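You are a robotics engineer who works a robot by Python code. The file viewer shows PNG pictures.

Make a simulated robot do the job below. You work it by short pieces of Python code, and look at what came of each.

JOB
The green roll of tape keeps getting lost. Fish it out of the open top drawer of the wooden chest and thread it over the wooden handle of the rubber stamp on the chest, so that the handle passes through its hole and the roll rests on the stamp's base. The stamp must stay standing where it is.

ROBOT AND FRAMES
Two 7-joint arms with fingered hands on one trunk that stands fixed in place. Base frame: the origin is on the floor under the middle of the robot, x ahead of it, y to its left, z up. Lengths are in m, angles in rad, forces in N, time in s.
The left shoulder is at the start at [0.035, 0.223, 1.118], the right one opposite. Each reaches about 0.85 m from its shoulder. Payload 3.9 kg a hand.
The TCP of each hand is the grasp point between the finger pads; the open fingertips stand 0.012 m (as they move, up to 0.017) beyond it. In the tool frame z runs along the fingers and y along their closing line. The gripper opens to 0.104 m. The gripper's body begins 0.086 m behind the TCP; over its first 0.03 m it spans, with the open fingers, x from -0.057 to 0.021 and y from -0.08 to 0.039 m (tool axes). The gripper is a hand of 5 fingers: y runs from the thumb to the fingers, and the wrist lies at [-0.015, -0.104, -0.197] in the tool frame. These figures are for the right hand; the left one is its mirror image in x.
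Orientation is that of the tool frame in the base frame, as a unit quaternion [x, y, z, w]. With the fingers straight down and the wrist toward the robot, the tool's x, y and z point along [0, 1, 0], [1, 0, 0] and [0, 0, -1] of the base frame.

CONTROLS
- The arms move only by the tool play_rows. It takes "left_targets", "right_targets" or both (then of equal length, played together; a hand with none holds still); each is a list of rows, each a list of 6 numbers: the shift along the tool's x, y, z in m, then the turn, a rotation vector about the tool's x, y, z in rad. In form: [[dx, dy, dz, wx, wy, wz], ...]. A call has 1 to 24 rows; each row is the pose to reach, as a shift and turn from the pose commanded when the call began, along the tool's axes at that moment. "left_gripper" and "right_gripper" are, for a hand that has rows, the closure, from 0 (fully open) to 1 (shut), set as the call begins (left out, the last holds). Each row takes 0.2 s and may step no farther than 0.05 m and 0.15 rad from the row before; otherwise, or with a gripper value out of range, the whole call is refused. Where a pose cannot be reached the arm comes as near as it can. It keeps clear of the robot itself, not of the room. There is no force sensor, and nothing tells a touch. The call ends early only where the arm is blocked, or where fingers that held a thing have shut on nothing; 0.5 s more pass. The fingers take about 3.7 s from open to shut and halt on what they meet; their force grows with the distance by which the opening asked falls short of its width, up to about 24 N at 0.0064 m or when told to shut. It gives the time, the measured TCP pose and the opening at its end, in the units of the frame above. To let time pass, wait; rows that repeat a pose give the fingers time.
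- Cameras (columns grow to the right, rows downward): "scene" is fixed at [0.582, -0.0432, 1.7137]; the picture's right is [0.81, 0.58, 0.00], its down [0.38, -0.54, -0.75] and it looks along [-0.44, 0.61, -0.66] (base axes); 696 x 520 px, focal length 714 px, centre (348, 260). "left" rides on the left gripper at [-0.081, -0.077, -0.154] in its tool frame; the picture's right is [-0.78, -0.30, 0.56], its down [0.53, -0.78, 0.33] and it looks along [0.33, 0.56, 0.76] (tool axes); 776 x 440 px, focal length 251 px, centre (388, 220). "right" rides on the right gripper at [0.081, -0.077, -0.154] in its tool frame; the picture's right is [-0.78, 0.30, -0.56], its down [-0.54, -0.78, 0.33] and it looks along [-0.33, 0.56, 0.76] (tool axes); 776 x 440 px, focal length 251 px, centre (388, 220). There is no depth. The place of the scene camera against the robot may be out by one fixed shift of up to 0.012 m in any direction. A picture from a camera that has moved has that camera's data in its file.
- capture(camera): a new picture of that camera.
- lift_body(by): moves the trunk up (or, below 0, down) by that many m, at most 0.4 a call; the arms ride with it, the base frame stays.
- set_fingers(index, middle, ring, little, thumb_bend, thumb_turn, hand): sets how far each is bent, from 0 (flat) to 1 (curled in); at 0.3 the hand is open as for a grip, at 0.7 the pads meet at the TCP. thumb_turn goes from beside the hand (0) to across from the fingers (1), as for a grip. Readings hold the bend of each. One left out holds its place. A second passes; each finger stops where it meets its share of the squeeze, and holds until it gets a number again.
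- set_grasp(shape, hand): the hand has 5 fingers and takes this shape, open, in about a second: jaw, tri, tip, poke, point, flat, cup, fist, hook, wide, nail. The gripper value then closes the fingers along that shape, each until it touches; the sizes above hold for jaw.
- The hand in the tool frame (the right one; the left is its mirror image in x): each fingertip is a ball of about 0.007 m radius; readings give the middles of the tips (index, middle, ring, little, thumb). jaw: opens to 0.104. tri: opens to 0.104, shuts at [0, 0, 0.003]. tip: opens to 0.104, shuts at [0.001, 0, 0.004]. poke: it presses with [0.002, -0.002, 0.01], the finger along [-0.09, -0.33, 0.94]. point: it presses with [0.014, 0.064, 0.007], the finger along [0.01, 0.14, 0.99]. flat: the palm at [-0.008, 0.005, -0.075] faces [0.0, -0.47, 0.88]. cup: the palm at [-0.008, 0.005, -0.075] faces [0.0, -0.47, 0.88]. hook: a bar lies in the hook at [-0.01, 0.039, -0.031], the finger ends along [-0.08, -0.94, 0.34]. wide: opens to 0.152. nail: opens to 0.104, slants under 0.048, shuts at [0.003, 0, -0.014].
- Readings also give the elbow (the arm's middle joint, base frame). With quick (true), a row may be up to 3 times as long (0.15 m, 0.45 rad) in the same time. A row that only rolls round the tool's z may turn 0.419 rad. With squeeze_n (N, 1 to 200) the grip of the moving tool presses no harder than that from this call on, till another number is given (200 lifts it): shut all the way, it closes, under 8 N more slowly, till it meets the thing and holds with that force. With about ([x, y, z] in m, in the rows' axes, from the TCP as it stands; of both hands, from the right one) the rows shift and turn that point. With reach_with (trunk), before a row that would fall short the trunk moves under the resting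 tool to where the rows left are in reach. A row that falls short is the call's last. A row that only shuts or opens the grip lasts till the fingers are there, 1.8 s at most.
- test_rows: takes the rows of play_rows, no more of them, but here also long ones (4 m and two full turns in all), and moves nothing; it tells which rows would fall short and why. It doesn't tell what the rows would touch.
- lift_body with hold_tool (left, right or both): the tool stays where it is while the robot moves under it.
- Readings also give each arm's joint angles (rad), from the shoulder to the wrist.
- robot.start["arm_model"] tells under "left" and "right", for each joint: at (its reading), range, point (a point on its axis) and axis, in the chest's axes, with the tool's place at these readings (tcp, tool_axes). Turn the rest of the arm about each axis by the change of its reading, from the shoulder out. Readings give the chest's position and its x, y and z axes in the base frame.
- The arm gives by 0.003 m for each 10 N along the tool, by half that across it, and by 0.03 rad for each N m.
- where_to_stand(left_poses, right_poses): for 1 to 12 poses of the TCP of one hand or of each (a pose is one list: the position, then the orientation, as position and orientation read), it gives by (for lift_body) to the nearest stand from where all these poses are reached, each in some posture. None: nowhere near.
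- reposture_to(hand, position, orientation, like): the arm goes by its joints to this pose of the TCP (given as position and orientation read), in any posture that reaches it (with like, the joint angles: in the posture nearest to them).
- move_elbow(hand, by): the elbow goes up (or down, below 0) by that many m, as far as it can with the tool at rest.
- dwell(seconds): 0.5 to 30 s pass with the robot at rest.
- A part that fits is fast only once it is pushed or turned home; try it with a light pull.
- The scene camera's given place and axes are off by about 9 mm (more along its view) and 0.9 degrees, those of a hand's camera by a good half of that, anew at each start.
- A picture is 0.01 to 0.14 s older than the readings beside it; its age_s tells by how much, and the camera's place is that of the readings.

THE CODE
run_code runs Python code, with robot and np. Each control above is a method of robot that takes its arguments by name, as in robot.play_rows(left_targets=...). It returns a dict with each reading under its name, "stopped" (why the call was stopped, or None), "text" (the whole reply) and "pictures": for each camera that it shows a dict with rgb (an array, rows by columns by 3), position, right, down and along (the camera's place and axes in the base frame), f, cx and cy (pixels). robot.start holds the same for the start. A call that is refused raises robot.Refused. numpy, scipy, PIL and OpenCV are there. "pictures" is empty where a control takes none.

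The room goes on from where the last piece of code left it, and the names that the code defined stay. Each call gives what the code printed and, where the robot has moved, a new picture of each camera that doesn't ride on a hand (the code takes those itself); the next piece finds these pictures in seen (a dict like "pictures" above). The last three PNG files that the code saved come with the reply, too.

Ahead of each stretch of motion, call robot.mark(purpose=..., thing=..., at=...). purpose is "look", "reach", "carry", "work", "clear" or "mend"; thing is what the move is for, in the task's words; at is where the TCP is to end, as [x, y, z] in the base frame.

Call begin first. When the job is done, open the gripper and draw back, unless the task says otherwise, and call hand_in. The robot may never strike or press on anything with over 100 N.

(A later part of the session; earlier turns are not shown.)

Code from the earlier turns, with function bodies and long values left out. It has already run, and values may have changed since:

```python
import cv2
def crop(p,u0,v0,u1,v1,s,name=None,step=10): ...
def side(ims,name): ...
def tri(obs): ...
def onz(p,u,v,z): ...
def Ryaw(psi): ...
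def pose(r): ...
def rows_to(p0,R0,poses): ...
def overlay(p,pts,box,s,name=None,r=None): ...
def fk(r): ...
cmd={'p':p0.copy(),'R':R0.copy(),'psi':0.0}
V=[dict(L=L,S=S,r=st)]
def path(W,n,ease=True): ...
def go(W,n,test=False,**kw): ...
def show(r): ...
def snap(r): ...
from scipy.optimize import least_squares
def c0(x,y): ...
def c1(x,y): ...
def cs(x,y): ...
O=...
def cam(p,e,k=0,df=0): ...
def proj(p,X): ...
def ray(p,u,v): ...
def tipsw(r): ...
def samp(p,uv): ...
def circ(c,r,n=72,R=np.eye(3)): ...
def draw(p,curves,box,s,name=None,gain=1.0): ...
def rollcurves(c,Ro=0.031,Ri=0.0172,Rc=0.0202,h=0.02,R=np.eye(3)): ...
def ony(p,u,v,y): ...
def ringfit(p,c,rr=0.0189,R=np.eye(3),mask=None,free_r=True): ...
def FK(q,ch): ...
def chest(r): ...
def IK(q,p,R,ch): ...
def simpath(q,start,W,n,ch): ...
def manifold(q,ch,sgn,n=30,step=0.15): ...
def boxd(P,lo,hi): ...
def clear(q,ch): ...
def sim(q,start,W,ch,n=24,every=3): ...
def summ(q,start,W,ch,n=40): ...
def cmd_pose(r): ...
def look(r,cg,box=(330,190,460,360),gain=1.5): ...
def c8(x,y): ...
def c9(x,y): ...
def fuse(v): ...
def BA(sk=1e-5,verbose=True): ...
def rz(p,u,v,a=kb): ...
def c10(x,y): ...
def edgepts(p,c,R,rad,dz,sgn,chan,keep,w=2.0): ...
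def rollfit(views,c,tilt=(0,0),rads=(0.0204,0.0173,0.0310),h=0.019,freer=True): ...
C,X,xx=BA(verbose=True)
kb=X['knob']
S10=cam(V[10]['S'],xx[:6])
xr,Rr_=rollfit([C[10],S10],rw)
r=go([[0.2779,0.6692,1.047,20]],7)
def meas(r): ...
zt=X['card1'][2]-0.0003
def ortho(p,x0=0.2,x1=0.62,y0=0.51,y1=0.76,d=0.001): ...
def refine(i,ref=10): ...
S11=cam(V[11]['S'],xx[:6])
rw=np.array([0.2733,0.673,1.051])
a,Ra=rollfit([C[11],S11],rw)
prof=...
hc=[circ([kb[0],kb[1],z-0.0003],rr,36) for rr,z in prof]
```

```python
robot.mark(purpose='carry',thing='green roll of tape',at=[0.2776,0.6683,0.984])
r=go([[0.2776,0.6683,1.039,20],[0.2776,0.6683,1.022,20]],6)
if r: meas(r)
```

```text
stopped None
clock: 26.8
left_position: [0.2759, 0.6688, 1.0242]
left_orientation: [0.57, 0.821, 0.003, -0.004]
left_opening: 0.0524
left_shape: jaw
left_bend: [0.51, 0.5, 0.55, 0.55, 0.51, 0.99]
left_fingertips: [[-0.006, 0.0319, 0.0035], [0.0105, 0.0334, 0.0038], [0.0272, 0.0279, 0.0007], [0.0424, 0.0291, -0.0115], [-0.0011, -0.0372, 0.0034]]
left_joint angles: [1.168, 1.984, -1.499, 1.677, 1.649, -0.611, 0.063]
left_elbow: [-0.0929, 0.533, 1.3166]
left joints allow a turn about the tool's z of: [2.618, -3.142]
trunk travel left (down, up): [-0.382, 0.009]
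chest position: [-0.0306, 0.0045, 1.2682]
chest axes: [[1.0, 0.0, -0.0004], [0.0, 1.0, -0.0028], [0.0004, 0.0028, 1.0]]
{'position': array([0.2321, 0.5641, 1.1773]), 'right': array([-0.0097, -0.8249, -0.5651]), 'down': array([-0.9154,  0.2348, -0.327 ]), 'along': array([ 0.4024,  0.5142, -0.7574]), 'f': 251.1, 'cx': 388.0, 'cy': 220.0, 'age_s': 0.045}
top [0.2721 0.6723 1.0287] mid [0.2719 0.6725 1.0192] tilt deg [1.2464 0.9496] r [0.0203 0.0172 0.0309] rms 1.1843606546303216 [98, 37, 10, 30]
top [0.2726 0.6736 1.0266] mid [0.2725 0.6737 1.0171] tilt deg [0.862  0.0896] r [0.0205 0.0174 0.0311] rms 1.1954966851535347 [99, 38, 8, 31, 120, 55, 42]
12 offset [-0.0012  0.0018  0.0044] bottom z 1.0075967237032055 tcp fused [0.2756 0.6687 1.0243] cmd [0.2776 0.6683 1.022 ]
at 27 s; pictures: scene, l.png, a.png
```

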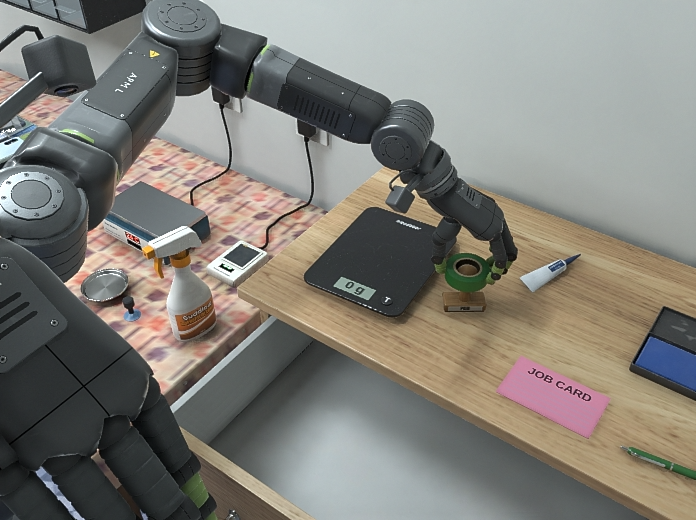

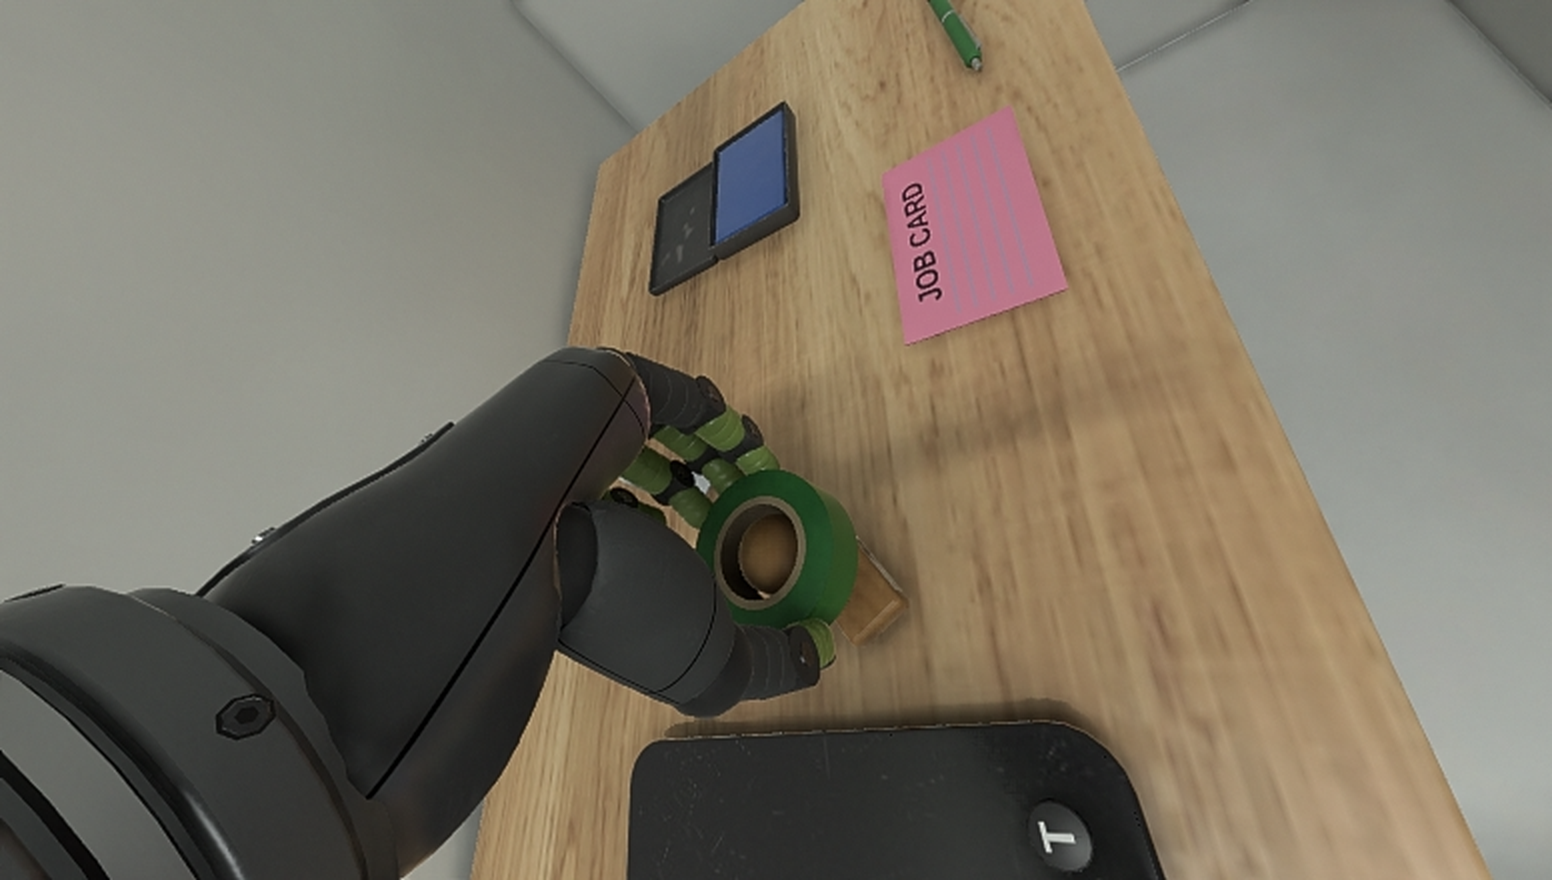

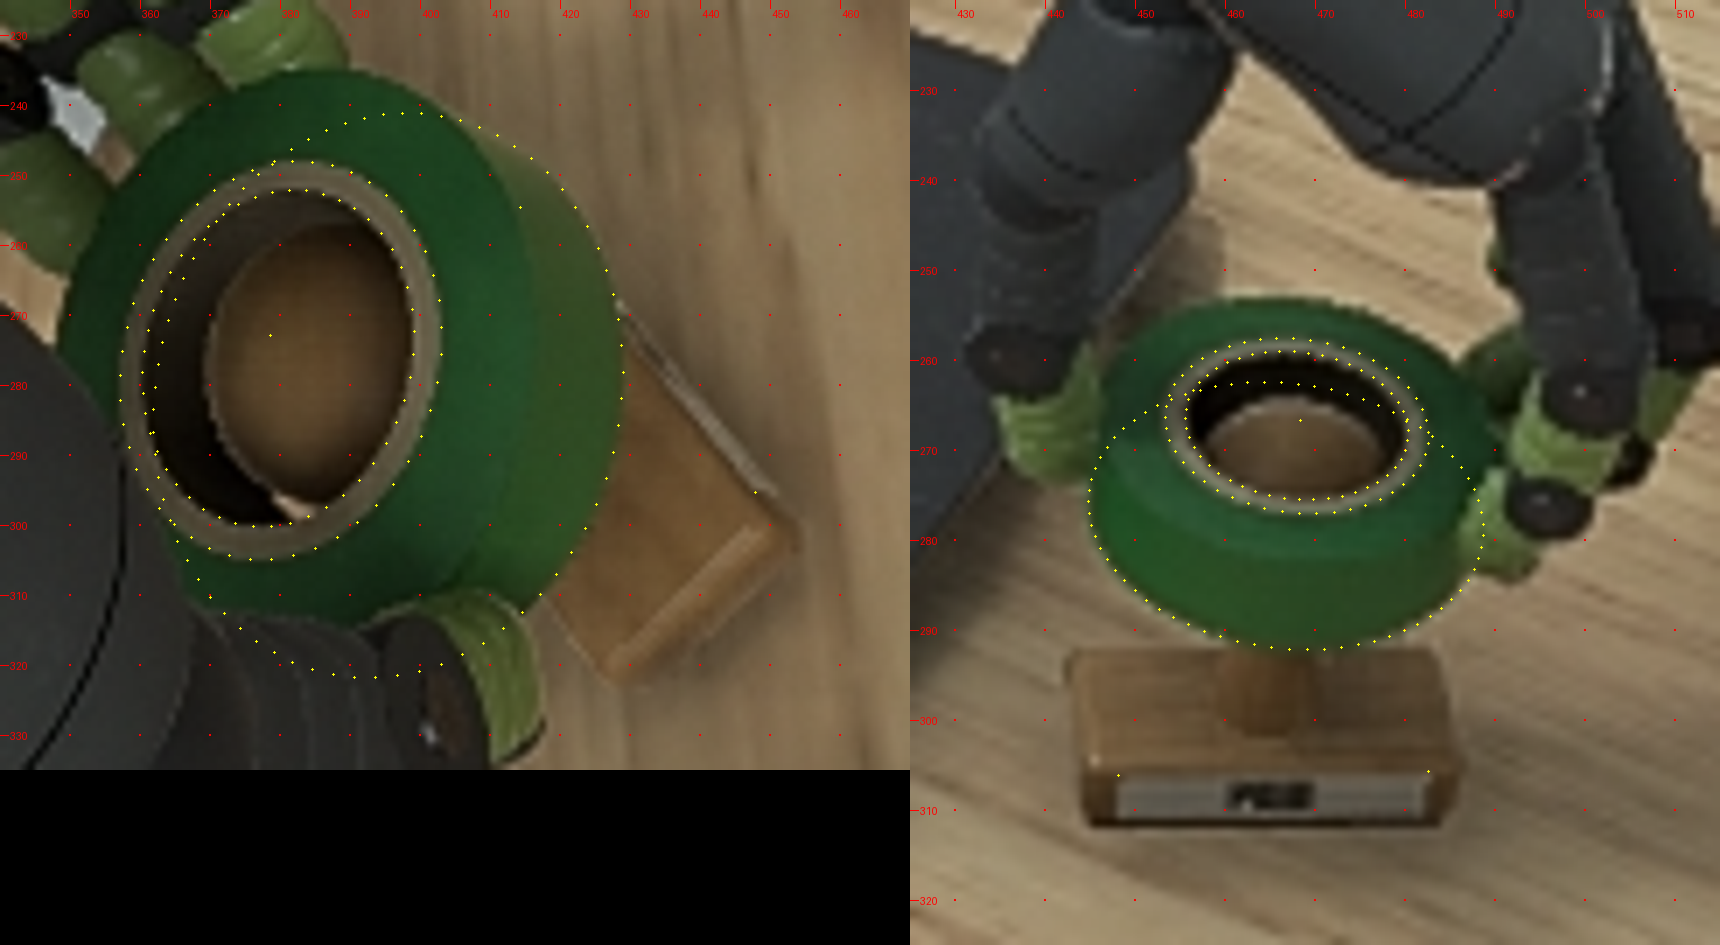

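```python
robot.mark(purpose='carry',thing='green roll of tape',at=[0.2785,0.6678,0.9832])
r=go([[0.2783,0.668,1.012,20],[0.2785,0.6678,0.9832,20]],7)
if r:
    meas(r);i=len(V)-1;C[i]=refine(i);Si=cam(V[i]['S'],xx[:6])
    side([crop(V[i]['L'],320,215,460,335,7),crop(V[i]['S'],420,230,515,330,9)],'b.png')
```

```text
stopped None
clock: 28.6
left_position: [0.2788, 0.6679, 0.9856]
left_orientation: [0.571, 0.821, 0.003, -0.004]
left_opening: 0.0524
left_shape: jaw
left_bend: [0.51, 0.5, 0.55, 0.55, 0.51, 0.99]
left_fingertips: [[-0.006, 0.0319, 0.0035], [0.0105, 0.0334, 0.0038], [0.0272, 0.0279, 0.0007], [0.0424, 0.0291, -0.0115], [-0.0011, -0.0372, 0.0034]]
left_joint angles: [1.141, 1.937, -1.59, 1.651, 1.628, -0.496, 0.086]
left_elbow: [-0.0799, 0.5345, 1.309]
left joints allow a turn about the tool's z of: [0.0, 0.0]
trunk travel left (down, up): [-0.382, 0.009]
chest position: [-0.0304, 0.0045, 1.2682]
chest axes: [[1.0, 0.0, -0.0004], [0.0, 1.0, -0.0028], [0.0004, 0.0028, 1.0]]
{'position': array([0.2353, 0.5629, 1.138 ]), 'right': array([-0.0099, -0.825 , -0.5651]), 'down': array([-0.9151,  0.2354, -0.3275]), 'along': array([ 0.4031,  0.5139, -0.7573]), 'f': 251.1, 'cx': 388.0, 'cy': 220.0, 'age_s': 0.035}
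top [0.2752 0.6711 0.9898] mid [0.2751 0.6713 0.9803] tilt deg [0.9564 0.6535] r [0.0203 0.0172 0.0309] rms 0.7648940743516291 [81, 14, 7, 26]
top [0.2754 0.6717 0.9892] mid [0.2753 0.6719 0.9797] tilt deg [1.1364 0.8679] r [0.0204 0.0172 0.0312] rms 1.002587162302006 [80, 14, 7, 26, 92, 22, 12, 30]
13 offset [ 0.0015 -0.0001 -0.033 ] bottom z 0.9701574020317241 tcp fused [0.2787 0.6676 0.9854] cmd [0.2785 0.6678 0.9832]
refine 205 [-0.0008  0.0022  0.0005 -0.001  -0.0003 -0.0002] 0.6830250539096331
at 29 s; pictures: scene, l.png, a.png, b.png
```

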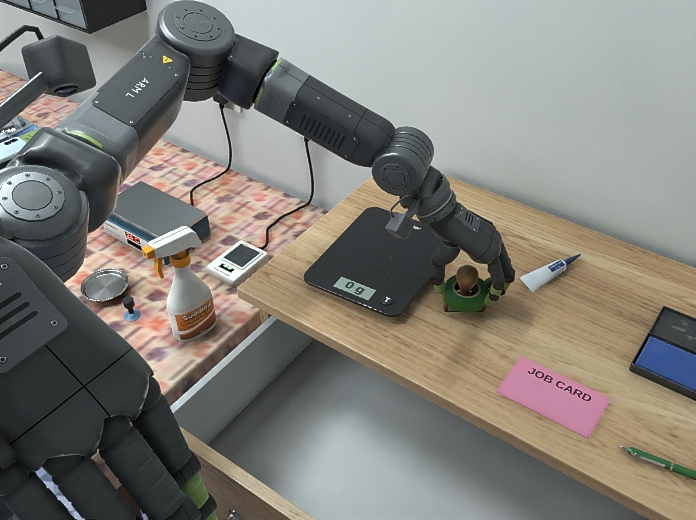

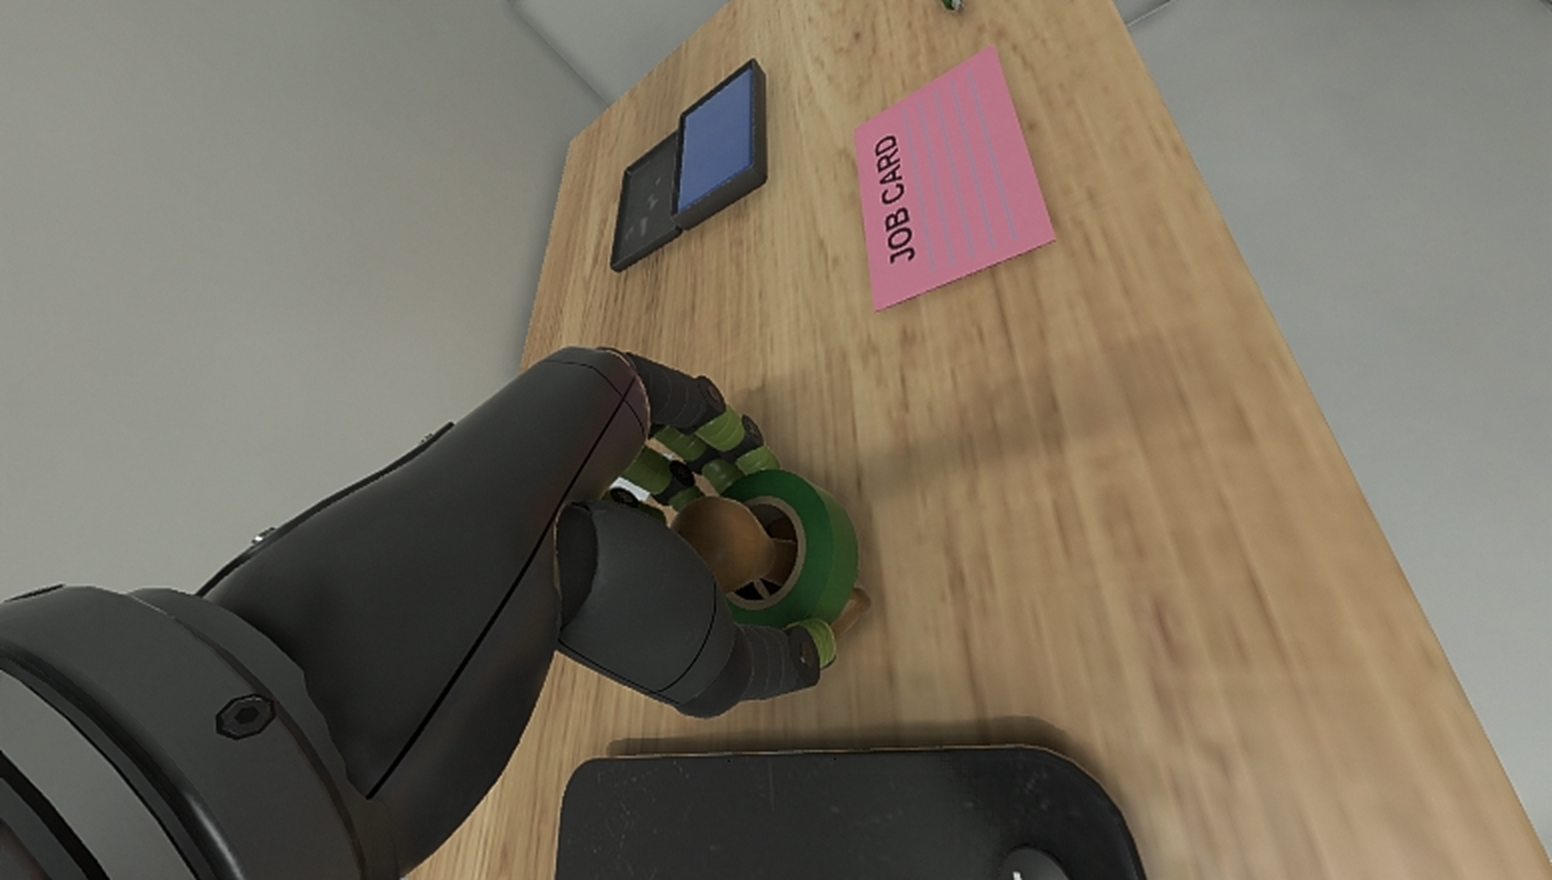

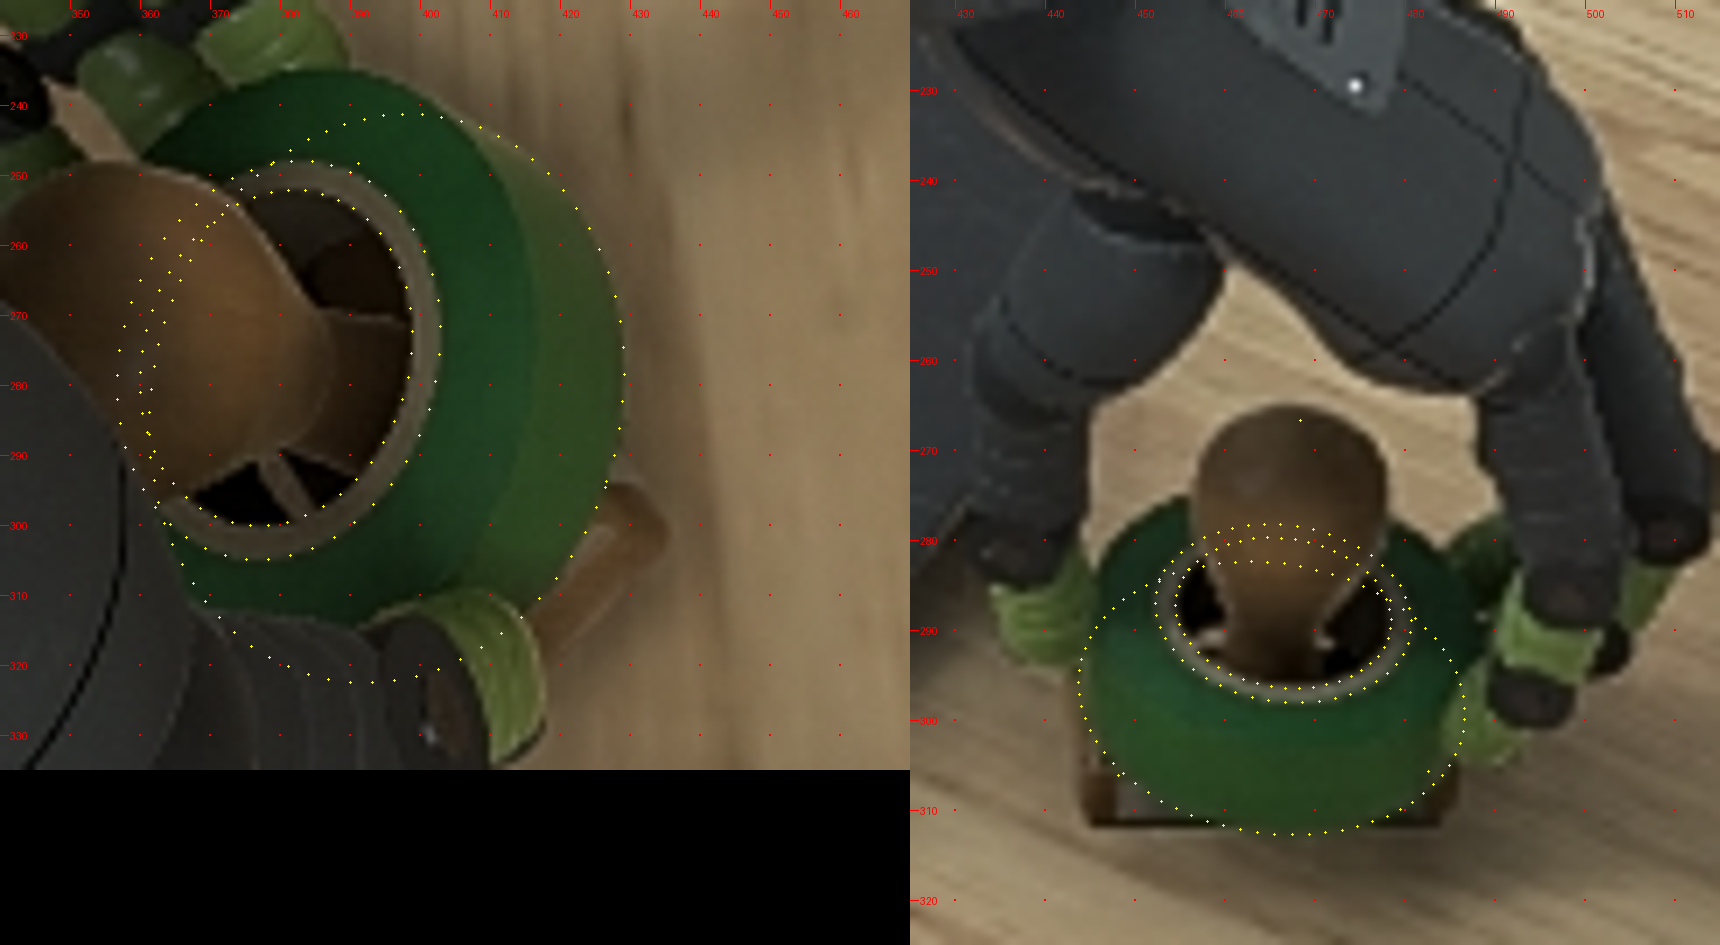

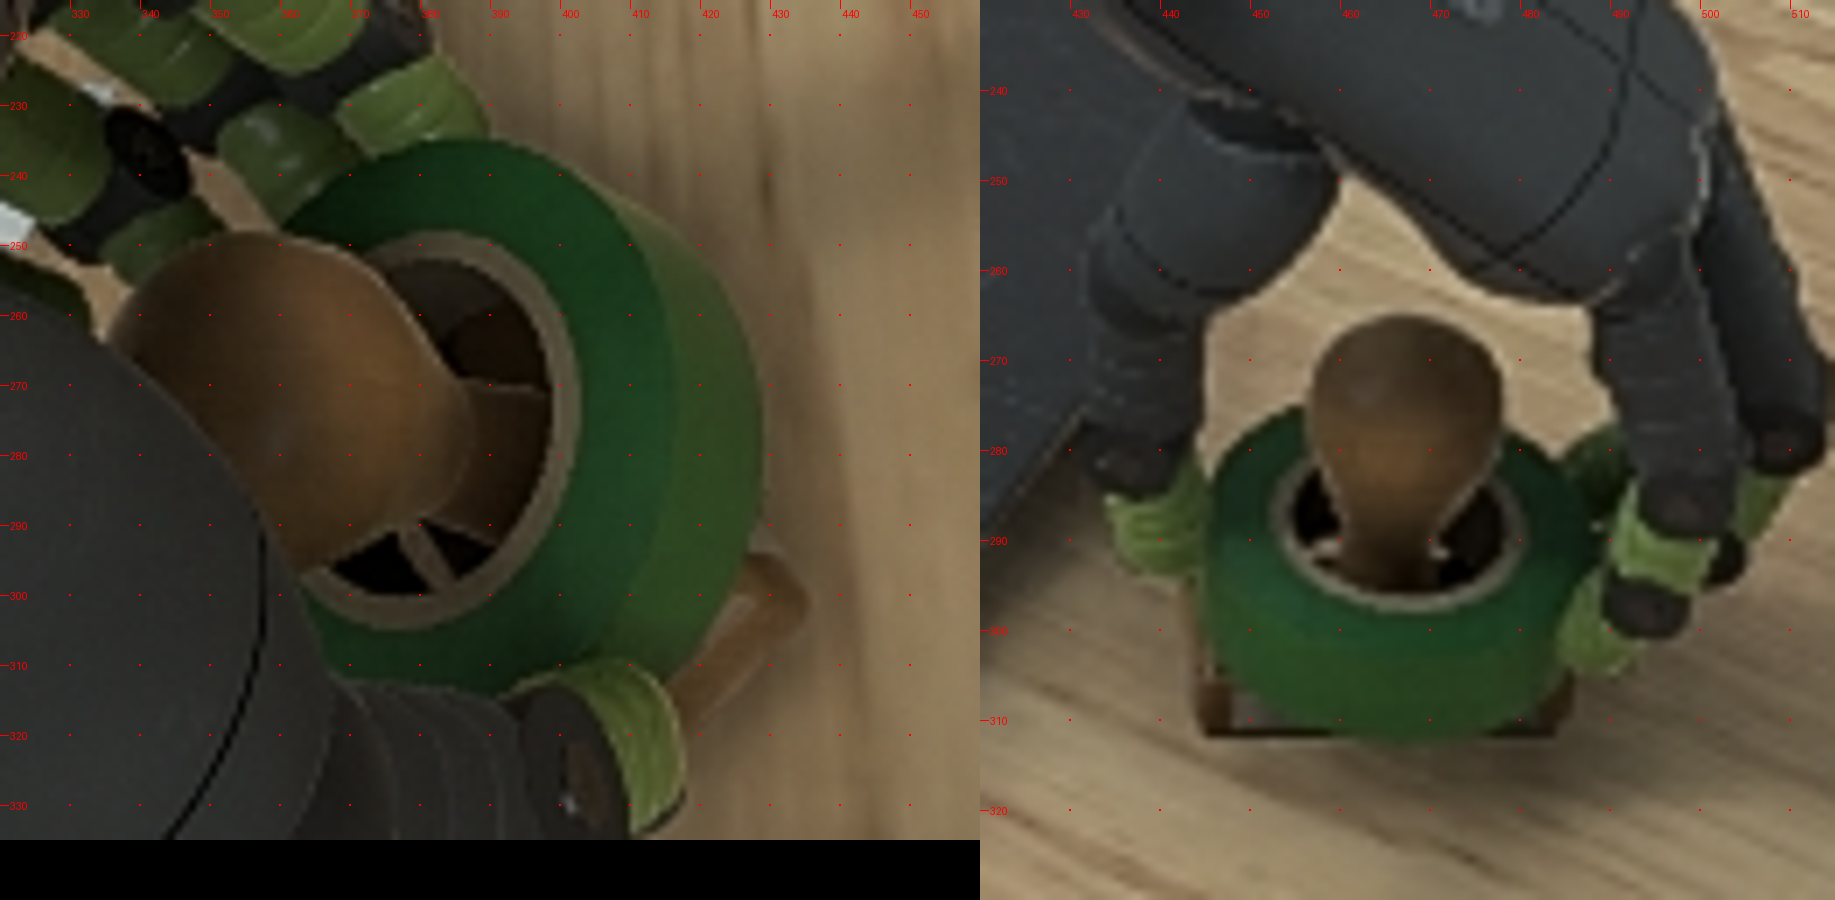

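```python
print('scale edge',onz(C[13],900/2,750/2,0.972))
robot.mark(purpose='carry',thing='green roll of tape',at=[0.2782,0.6678,0.9817])
r=go([[0.2782,0.6678,0.9817,20]],1)
robot.mark(purpose='clear',thing='green roll of tape',at=[0.2782,0.6678,0.9817])
r=robot.play_rows(left_targets=[[0,0,0,0,0,0]],left_gripper=0.16);show(r);snap(r)
i=len(V)-1
side([crop(V[i]['L'],320,200,460,370,5),crop(V[i]['S'],420,230,515,330,9)],'b.png')
q=sim(np.array(r['left_joint angles']),[*cmd['p'],20],[[0.2782,0.6678,1.05,20],[0.29,0.62,1.14,20]],chest(r),8,2)
```

```text
scale edge [0.2137 0.6321 0.972 ]
stopped None
clock: 29.2
left_position: [0.2788, 0.6677, 0.9846]
left_orientation: [0.571, 0.821, 0.003, -0.004]
left_opening: 0.0524
left_shape: jaw
left_bend: [0.51, 0.5, 0.55, 0.55, 0.51, 0.99]
left_fingertips: [[-0.006, 0.0319, 0.0035], [0.0105, 0.0334, 0.0038], [0.0272, 0.0279, 0.0007], [0.0424, 0.0291, -0.0115], [-0.0011, -0.0372, 0.0034]]
left_joint angles: [1.14, 1.941, -1.595, 1.655, 1.627, -0.489, 0.087]
left_elbow: [-0.0799, 0.5345, 1.309]
left joints allow a turn about the tool's z of: [0.0, 0.0]
trunk travel left (down, up): [-0.382, 0.009]
chest position: [-0.0305, 0.0045, 1.2682]
chest axes: [[1.0, 0.0, -0.0004], [0.0, 1.0, -0.0028], [0.0004, 0.0028, 1.0]]
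stopped None
clock: 30.6
left_position: [0.279, 0.6681, 0.985]
left_orientation: [0.571, 0.821, 0.003, -0.004]
left_opening: 0.0883
left_shape: jaw
left_bend: [0.36, 0.36, 0.37, 0.39, 0.37, 0.98]
left_fingertips: [[-0.0067, 0.0502, 0.0035], [0.0105, 0.0514, 0.0044], [0.0271, 0.0509, 0.0005], [0.0422, 0.0475, -0.0155], [-0.0001, -0.0514, 0.003]]
left_joint angles: [1.141, 1.939, -1.593, 1.653, 1.628, -0.49, 0.086]
left_elbow: [-0.0799, 0.5345, 1.309]
left joints allow a turn about the tool's z of: [0.0, 0.0]
trunk travel left (down, up): [-0.382, 0.009]
chest position: [-0.0305, 0.0044, 1.2682]
chest axes: [[1.0, 0.0, -0.0004], [0.0, 1.0, -0.0028], [0.0004, 0.0028, 1.0]]
{'position': array([0.2347, 0.5644, 1.1377]), 'right': array([-0.009 , -0.8252, -0.5647]), 'down': array([-0.9152,  0.2343, -0.328 ]), 'along': array([ 0.403 ,  0.5138, -0.7574]), 'f': 251.1, 'cx': 388.0, 'cy': 220.0, 'age_s': 0.025}
[0.278 0.668 1.008] [ 1.16  1.96 -1.55  1.65  1.68 -0.56  0.03] elb [-0.087  0.536  1.311] clr 0.175 lim 0.61
[0.279 0.666 1.066] [ 1.18  2.01 -1.39  1.68  1.69 -0.73  0.03] elb [-0.1    0.53   1.318] clr 0.233 lim 0.56
[0.286 0.638 1.119] [ 1.17  2.03 -1.21  1.77  1.65 -0.89  0.15] elb [-0.107  0.526  1.326] clr 0.287 lim 0.53
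[0.29 0.62 1.14] [ 1.16  2.04 -1.14  1.82  1.64 -0.95  0.21] elb [-0.107  0.526  1.329] clr 0.302 lim 0.53
at 31 s; pictures: scene, l.png, b.png
```

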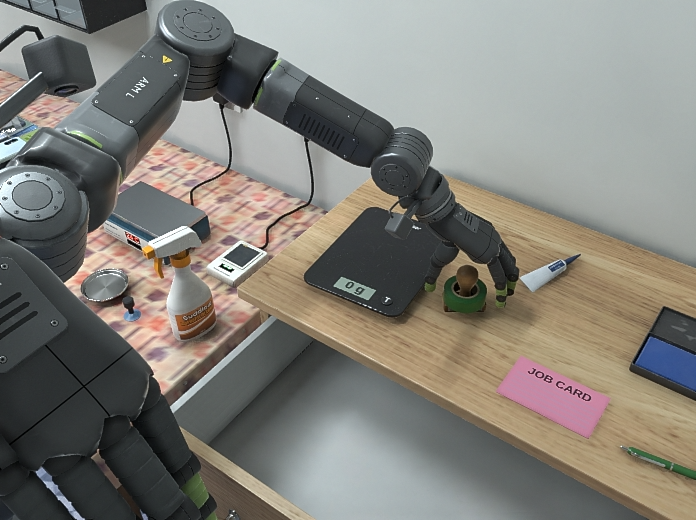

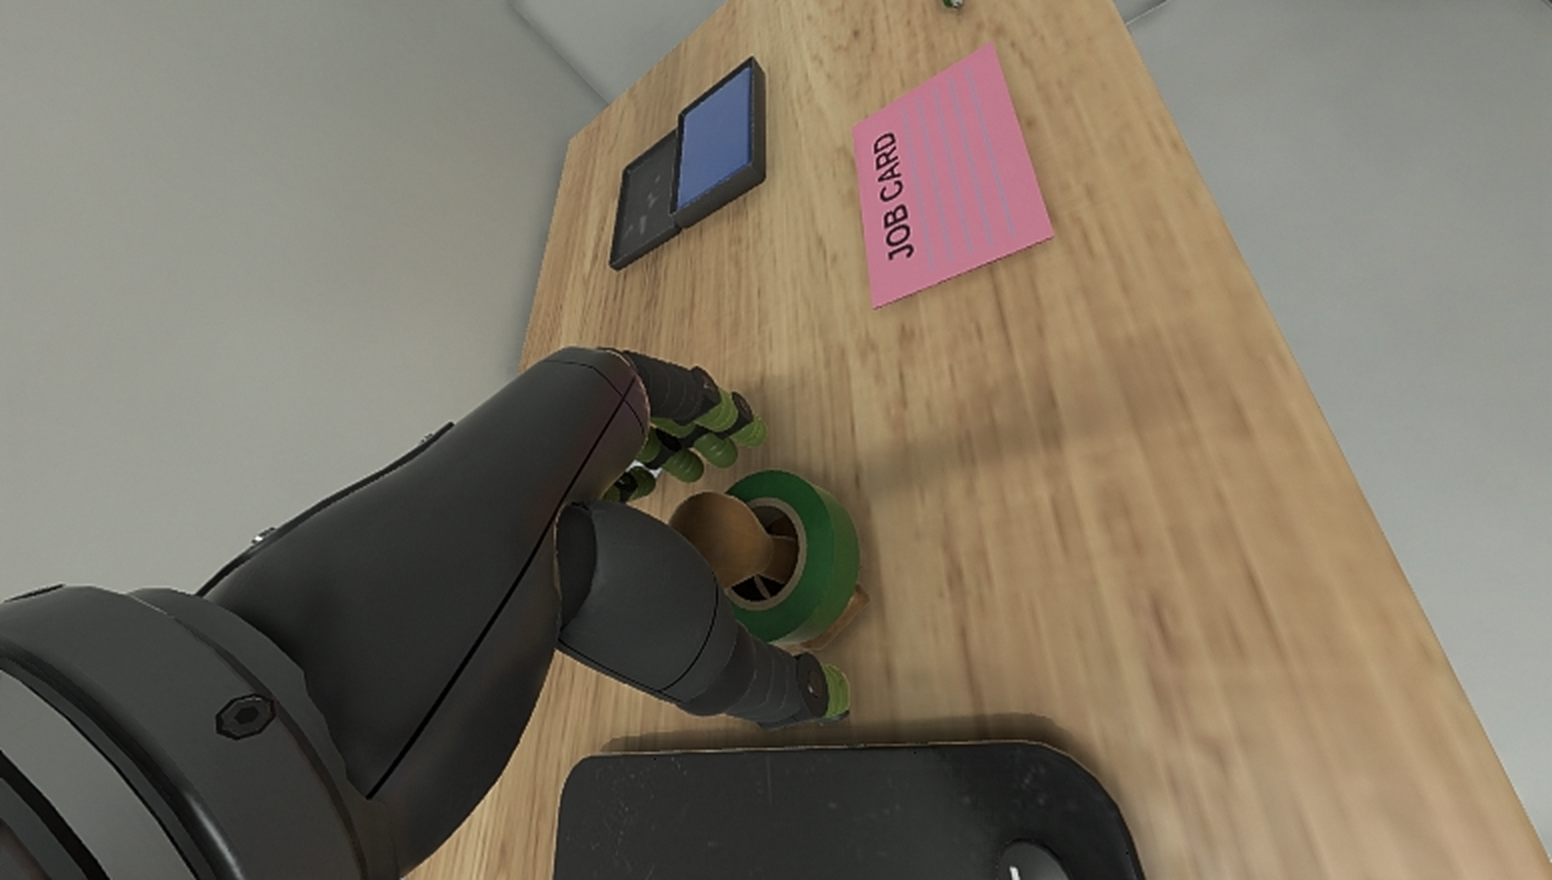

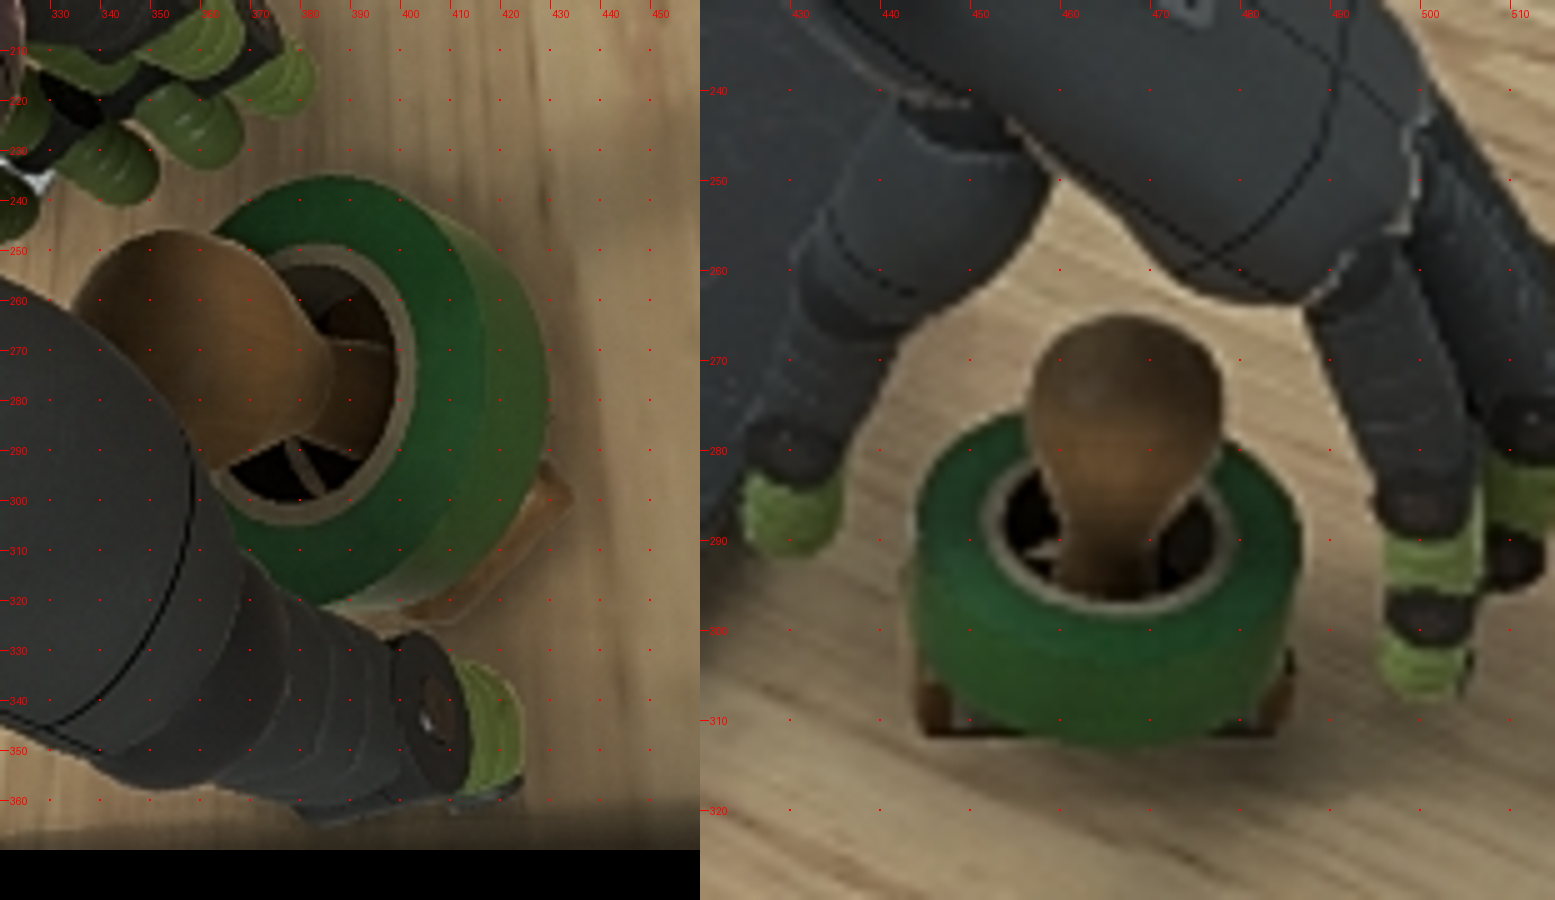

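```python
robot.mark(purpose='clear',thing='green roll of tape',at=[0.285,0.655,1.15])
r=go([[0.2782,0.6678,1.06,20],[0.285,0.655,1.15,20]],8,left_gripper=0.0)
snap(r);fuse(V[-1]);i=len(V)-1;C[i]=cam(V[i]['L'],xx[6:12]);Si=cam(V[i]['S'],xx[:6])
side([crop(V[0]['S'],430,255,500,325,8),crop(V[i]['S'],430,255,500,325,8),crop(V[i]['L'],410,265,510,365,6)],'b.png')
a,Ra=rollfit([Si],[0.2745,0.672,0.988],rads=(0.0203,0.0172,0.0309),freer=False)
print('scale shift',onz(Si,385.5,300,0.972)-onz(Si,382,305,0.972),onz(Si,408,225,0.972)-onz(Si,413,230,0.972))
```

```text
stopped None
clock: 32.7
left_position: [0.2847, 0.6529, 1.1524]
left_orientation: [0.57, 0.821, 0.003, -0.004]
left_opening: 0.0985
left_shape: jaw
left_bend: [0.3, 0.3, 0.3, 0.3, 0.34, 0.97]
left_fingertips: [[-0.0063, 0.058, 0.0044], [0.0113, 0.059, 0.0037], [0.0265, 0.06, 0.0004], [0.0438, 0.0573, -0.0196], [-0.0003, -0.0607, 0.0001]]
left_joint angles: [1.175, 2.023, -1.107, 1.707, 1.681, -1.005, 0.099]
left_elbow: [-0.1052, 0.5221, 1.3273]
left joints allow a turn about the tool's z of: [1.571, -1.571]
trunk travel left (down, up): [-0.382, 0.009]
chest position: [-0.0309, 0.0037, 1.2665]
chest axes: [[1.0, 0.0, -0.0004], [0.0, 1.0, -0.0027], [0.0004, 0.0027, 1.0]]
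{'position': array([0.2409, 0.5478, 1.3049]), 'right': array([-0.011 , -0.8254, -0.5643]), 'down': array([-0.9155,  0.2354, -0.3263]), 'along': array([ 0.4022,  0.5131, -0.7583]), 'f': 251.1, 'cx': 388.0, 'cy': 220.0, 'age_s': 0.033}
top [0.2744 0.6706 0.9882] mid [0.2743 0.6708 0.9787] tilt deg [1.1715 0.5677] r [0.0203 0.0172 0.0309] rms 1.1989762022693948 [93, 28, 15, 29]
scale shift [-0.0016  0.0116 -0.    ] [-0.0137  0.0065  0.    ]
at 33 s; pictures: scene, l.png, b.png
```

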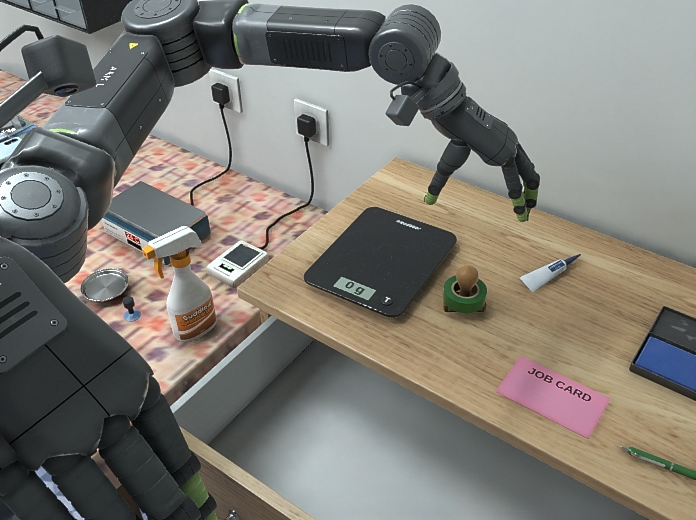

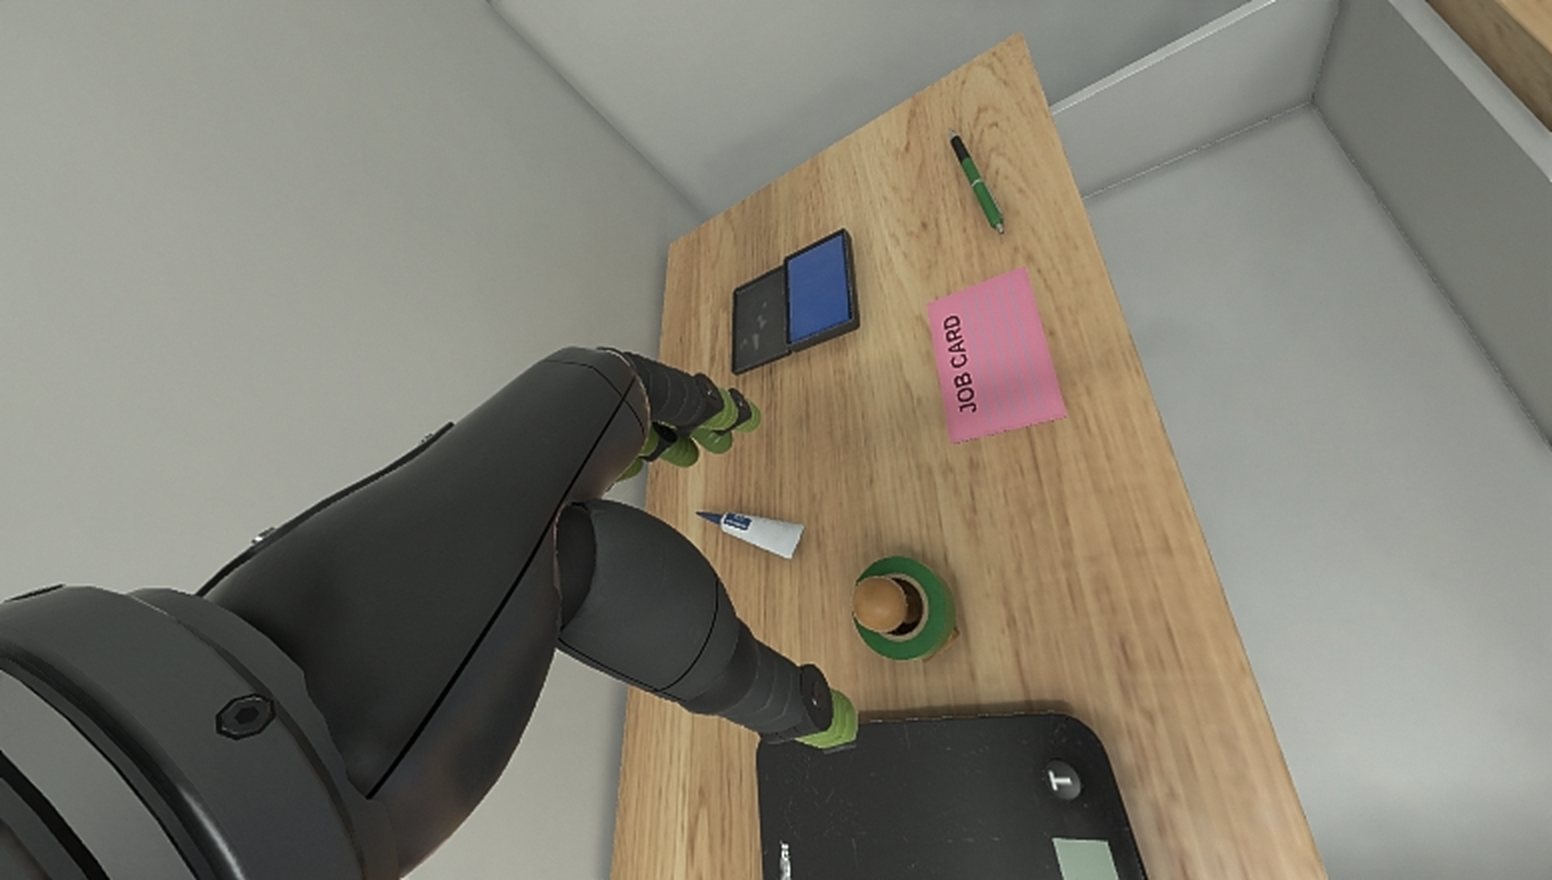

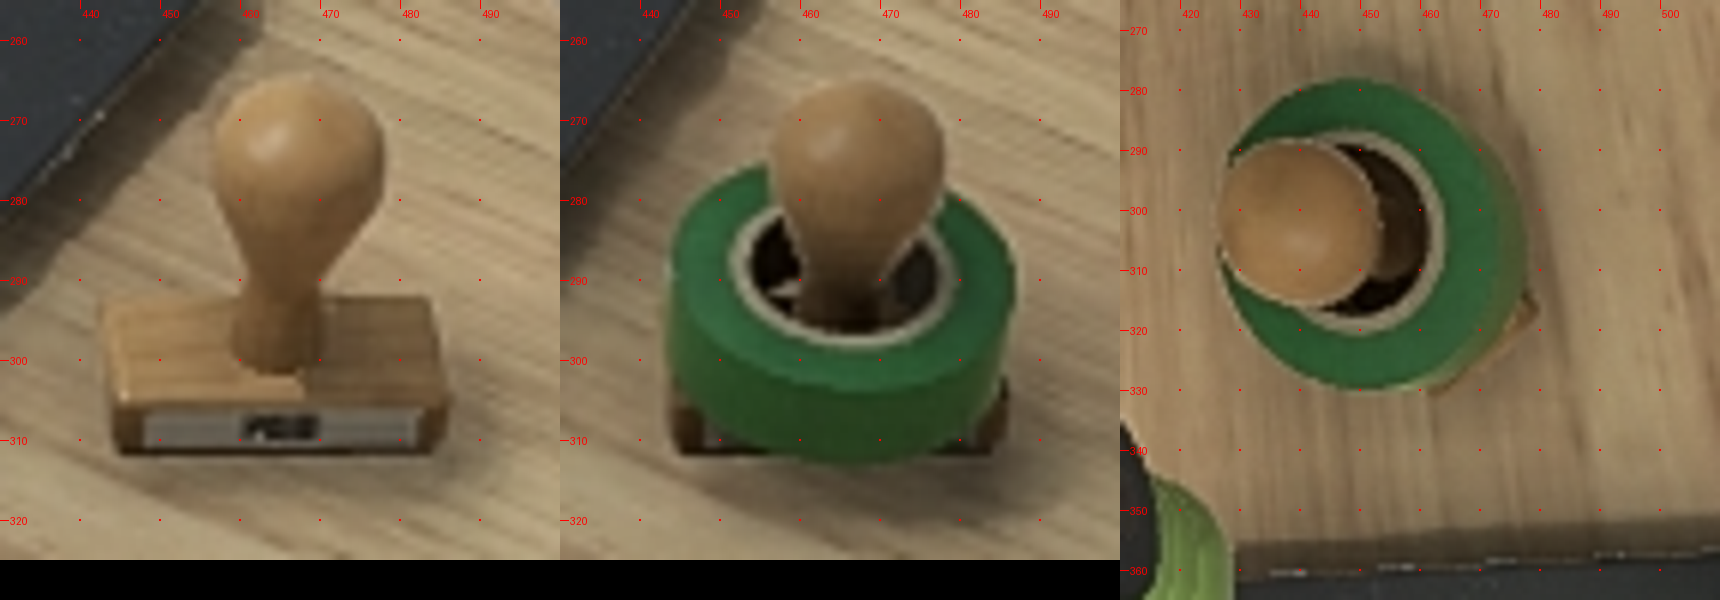

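Request:
hand_in()

```text
Handed in.
```

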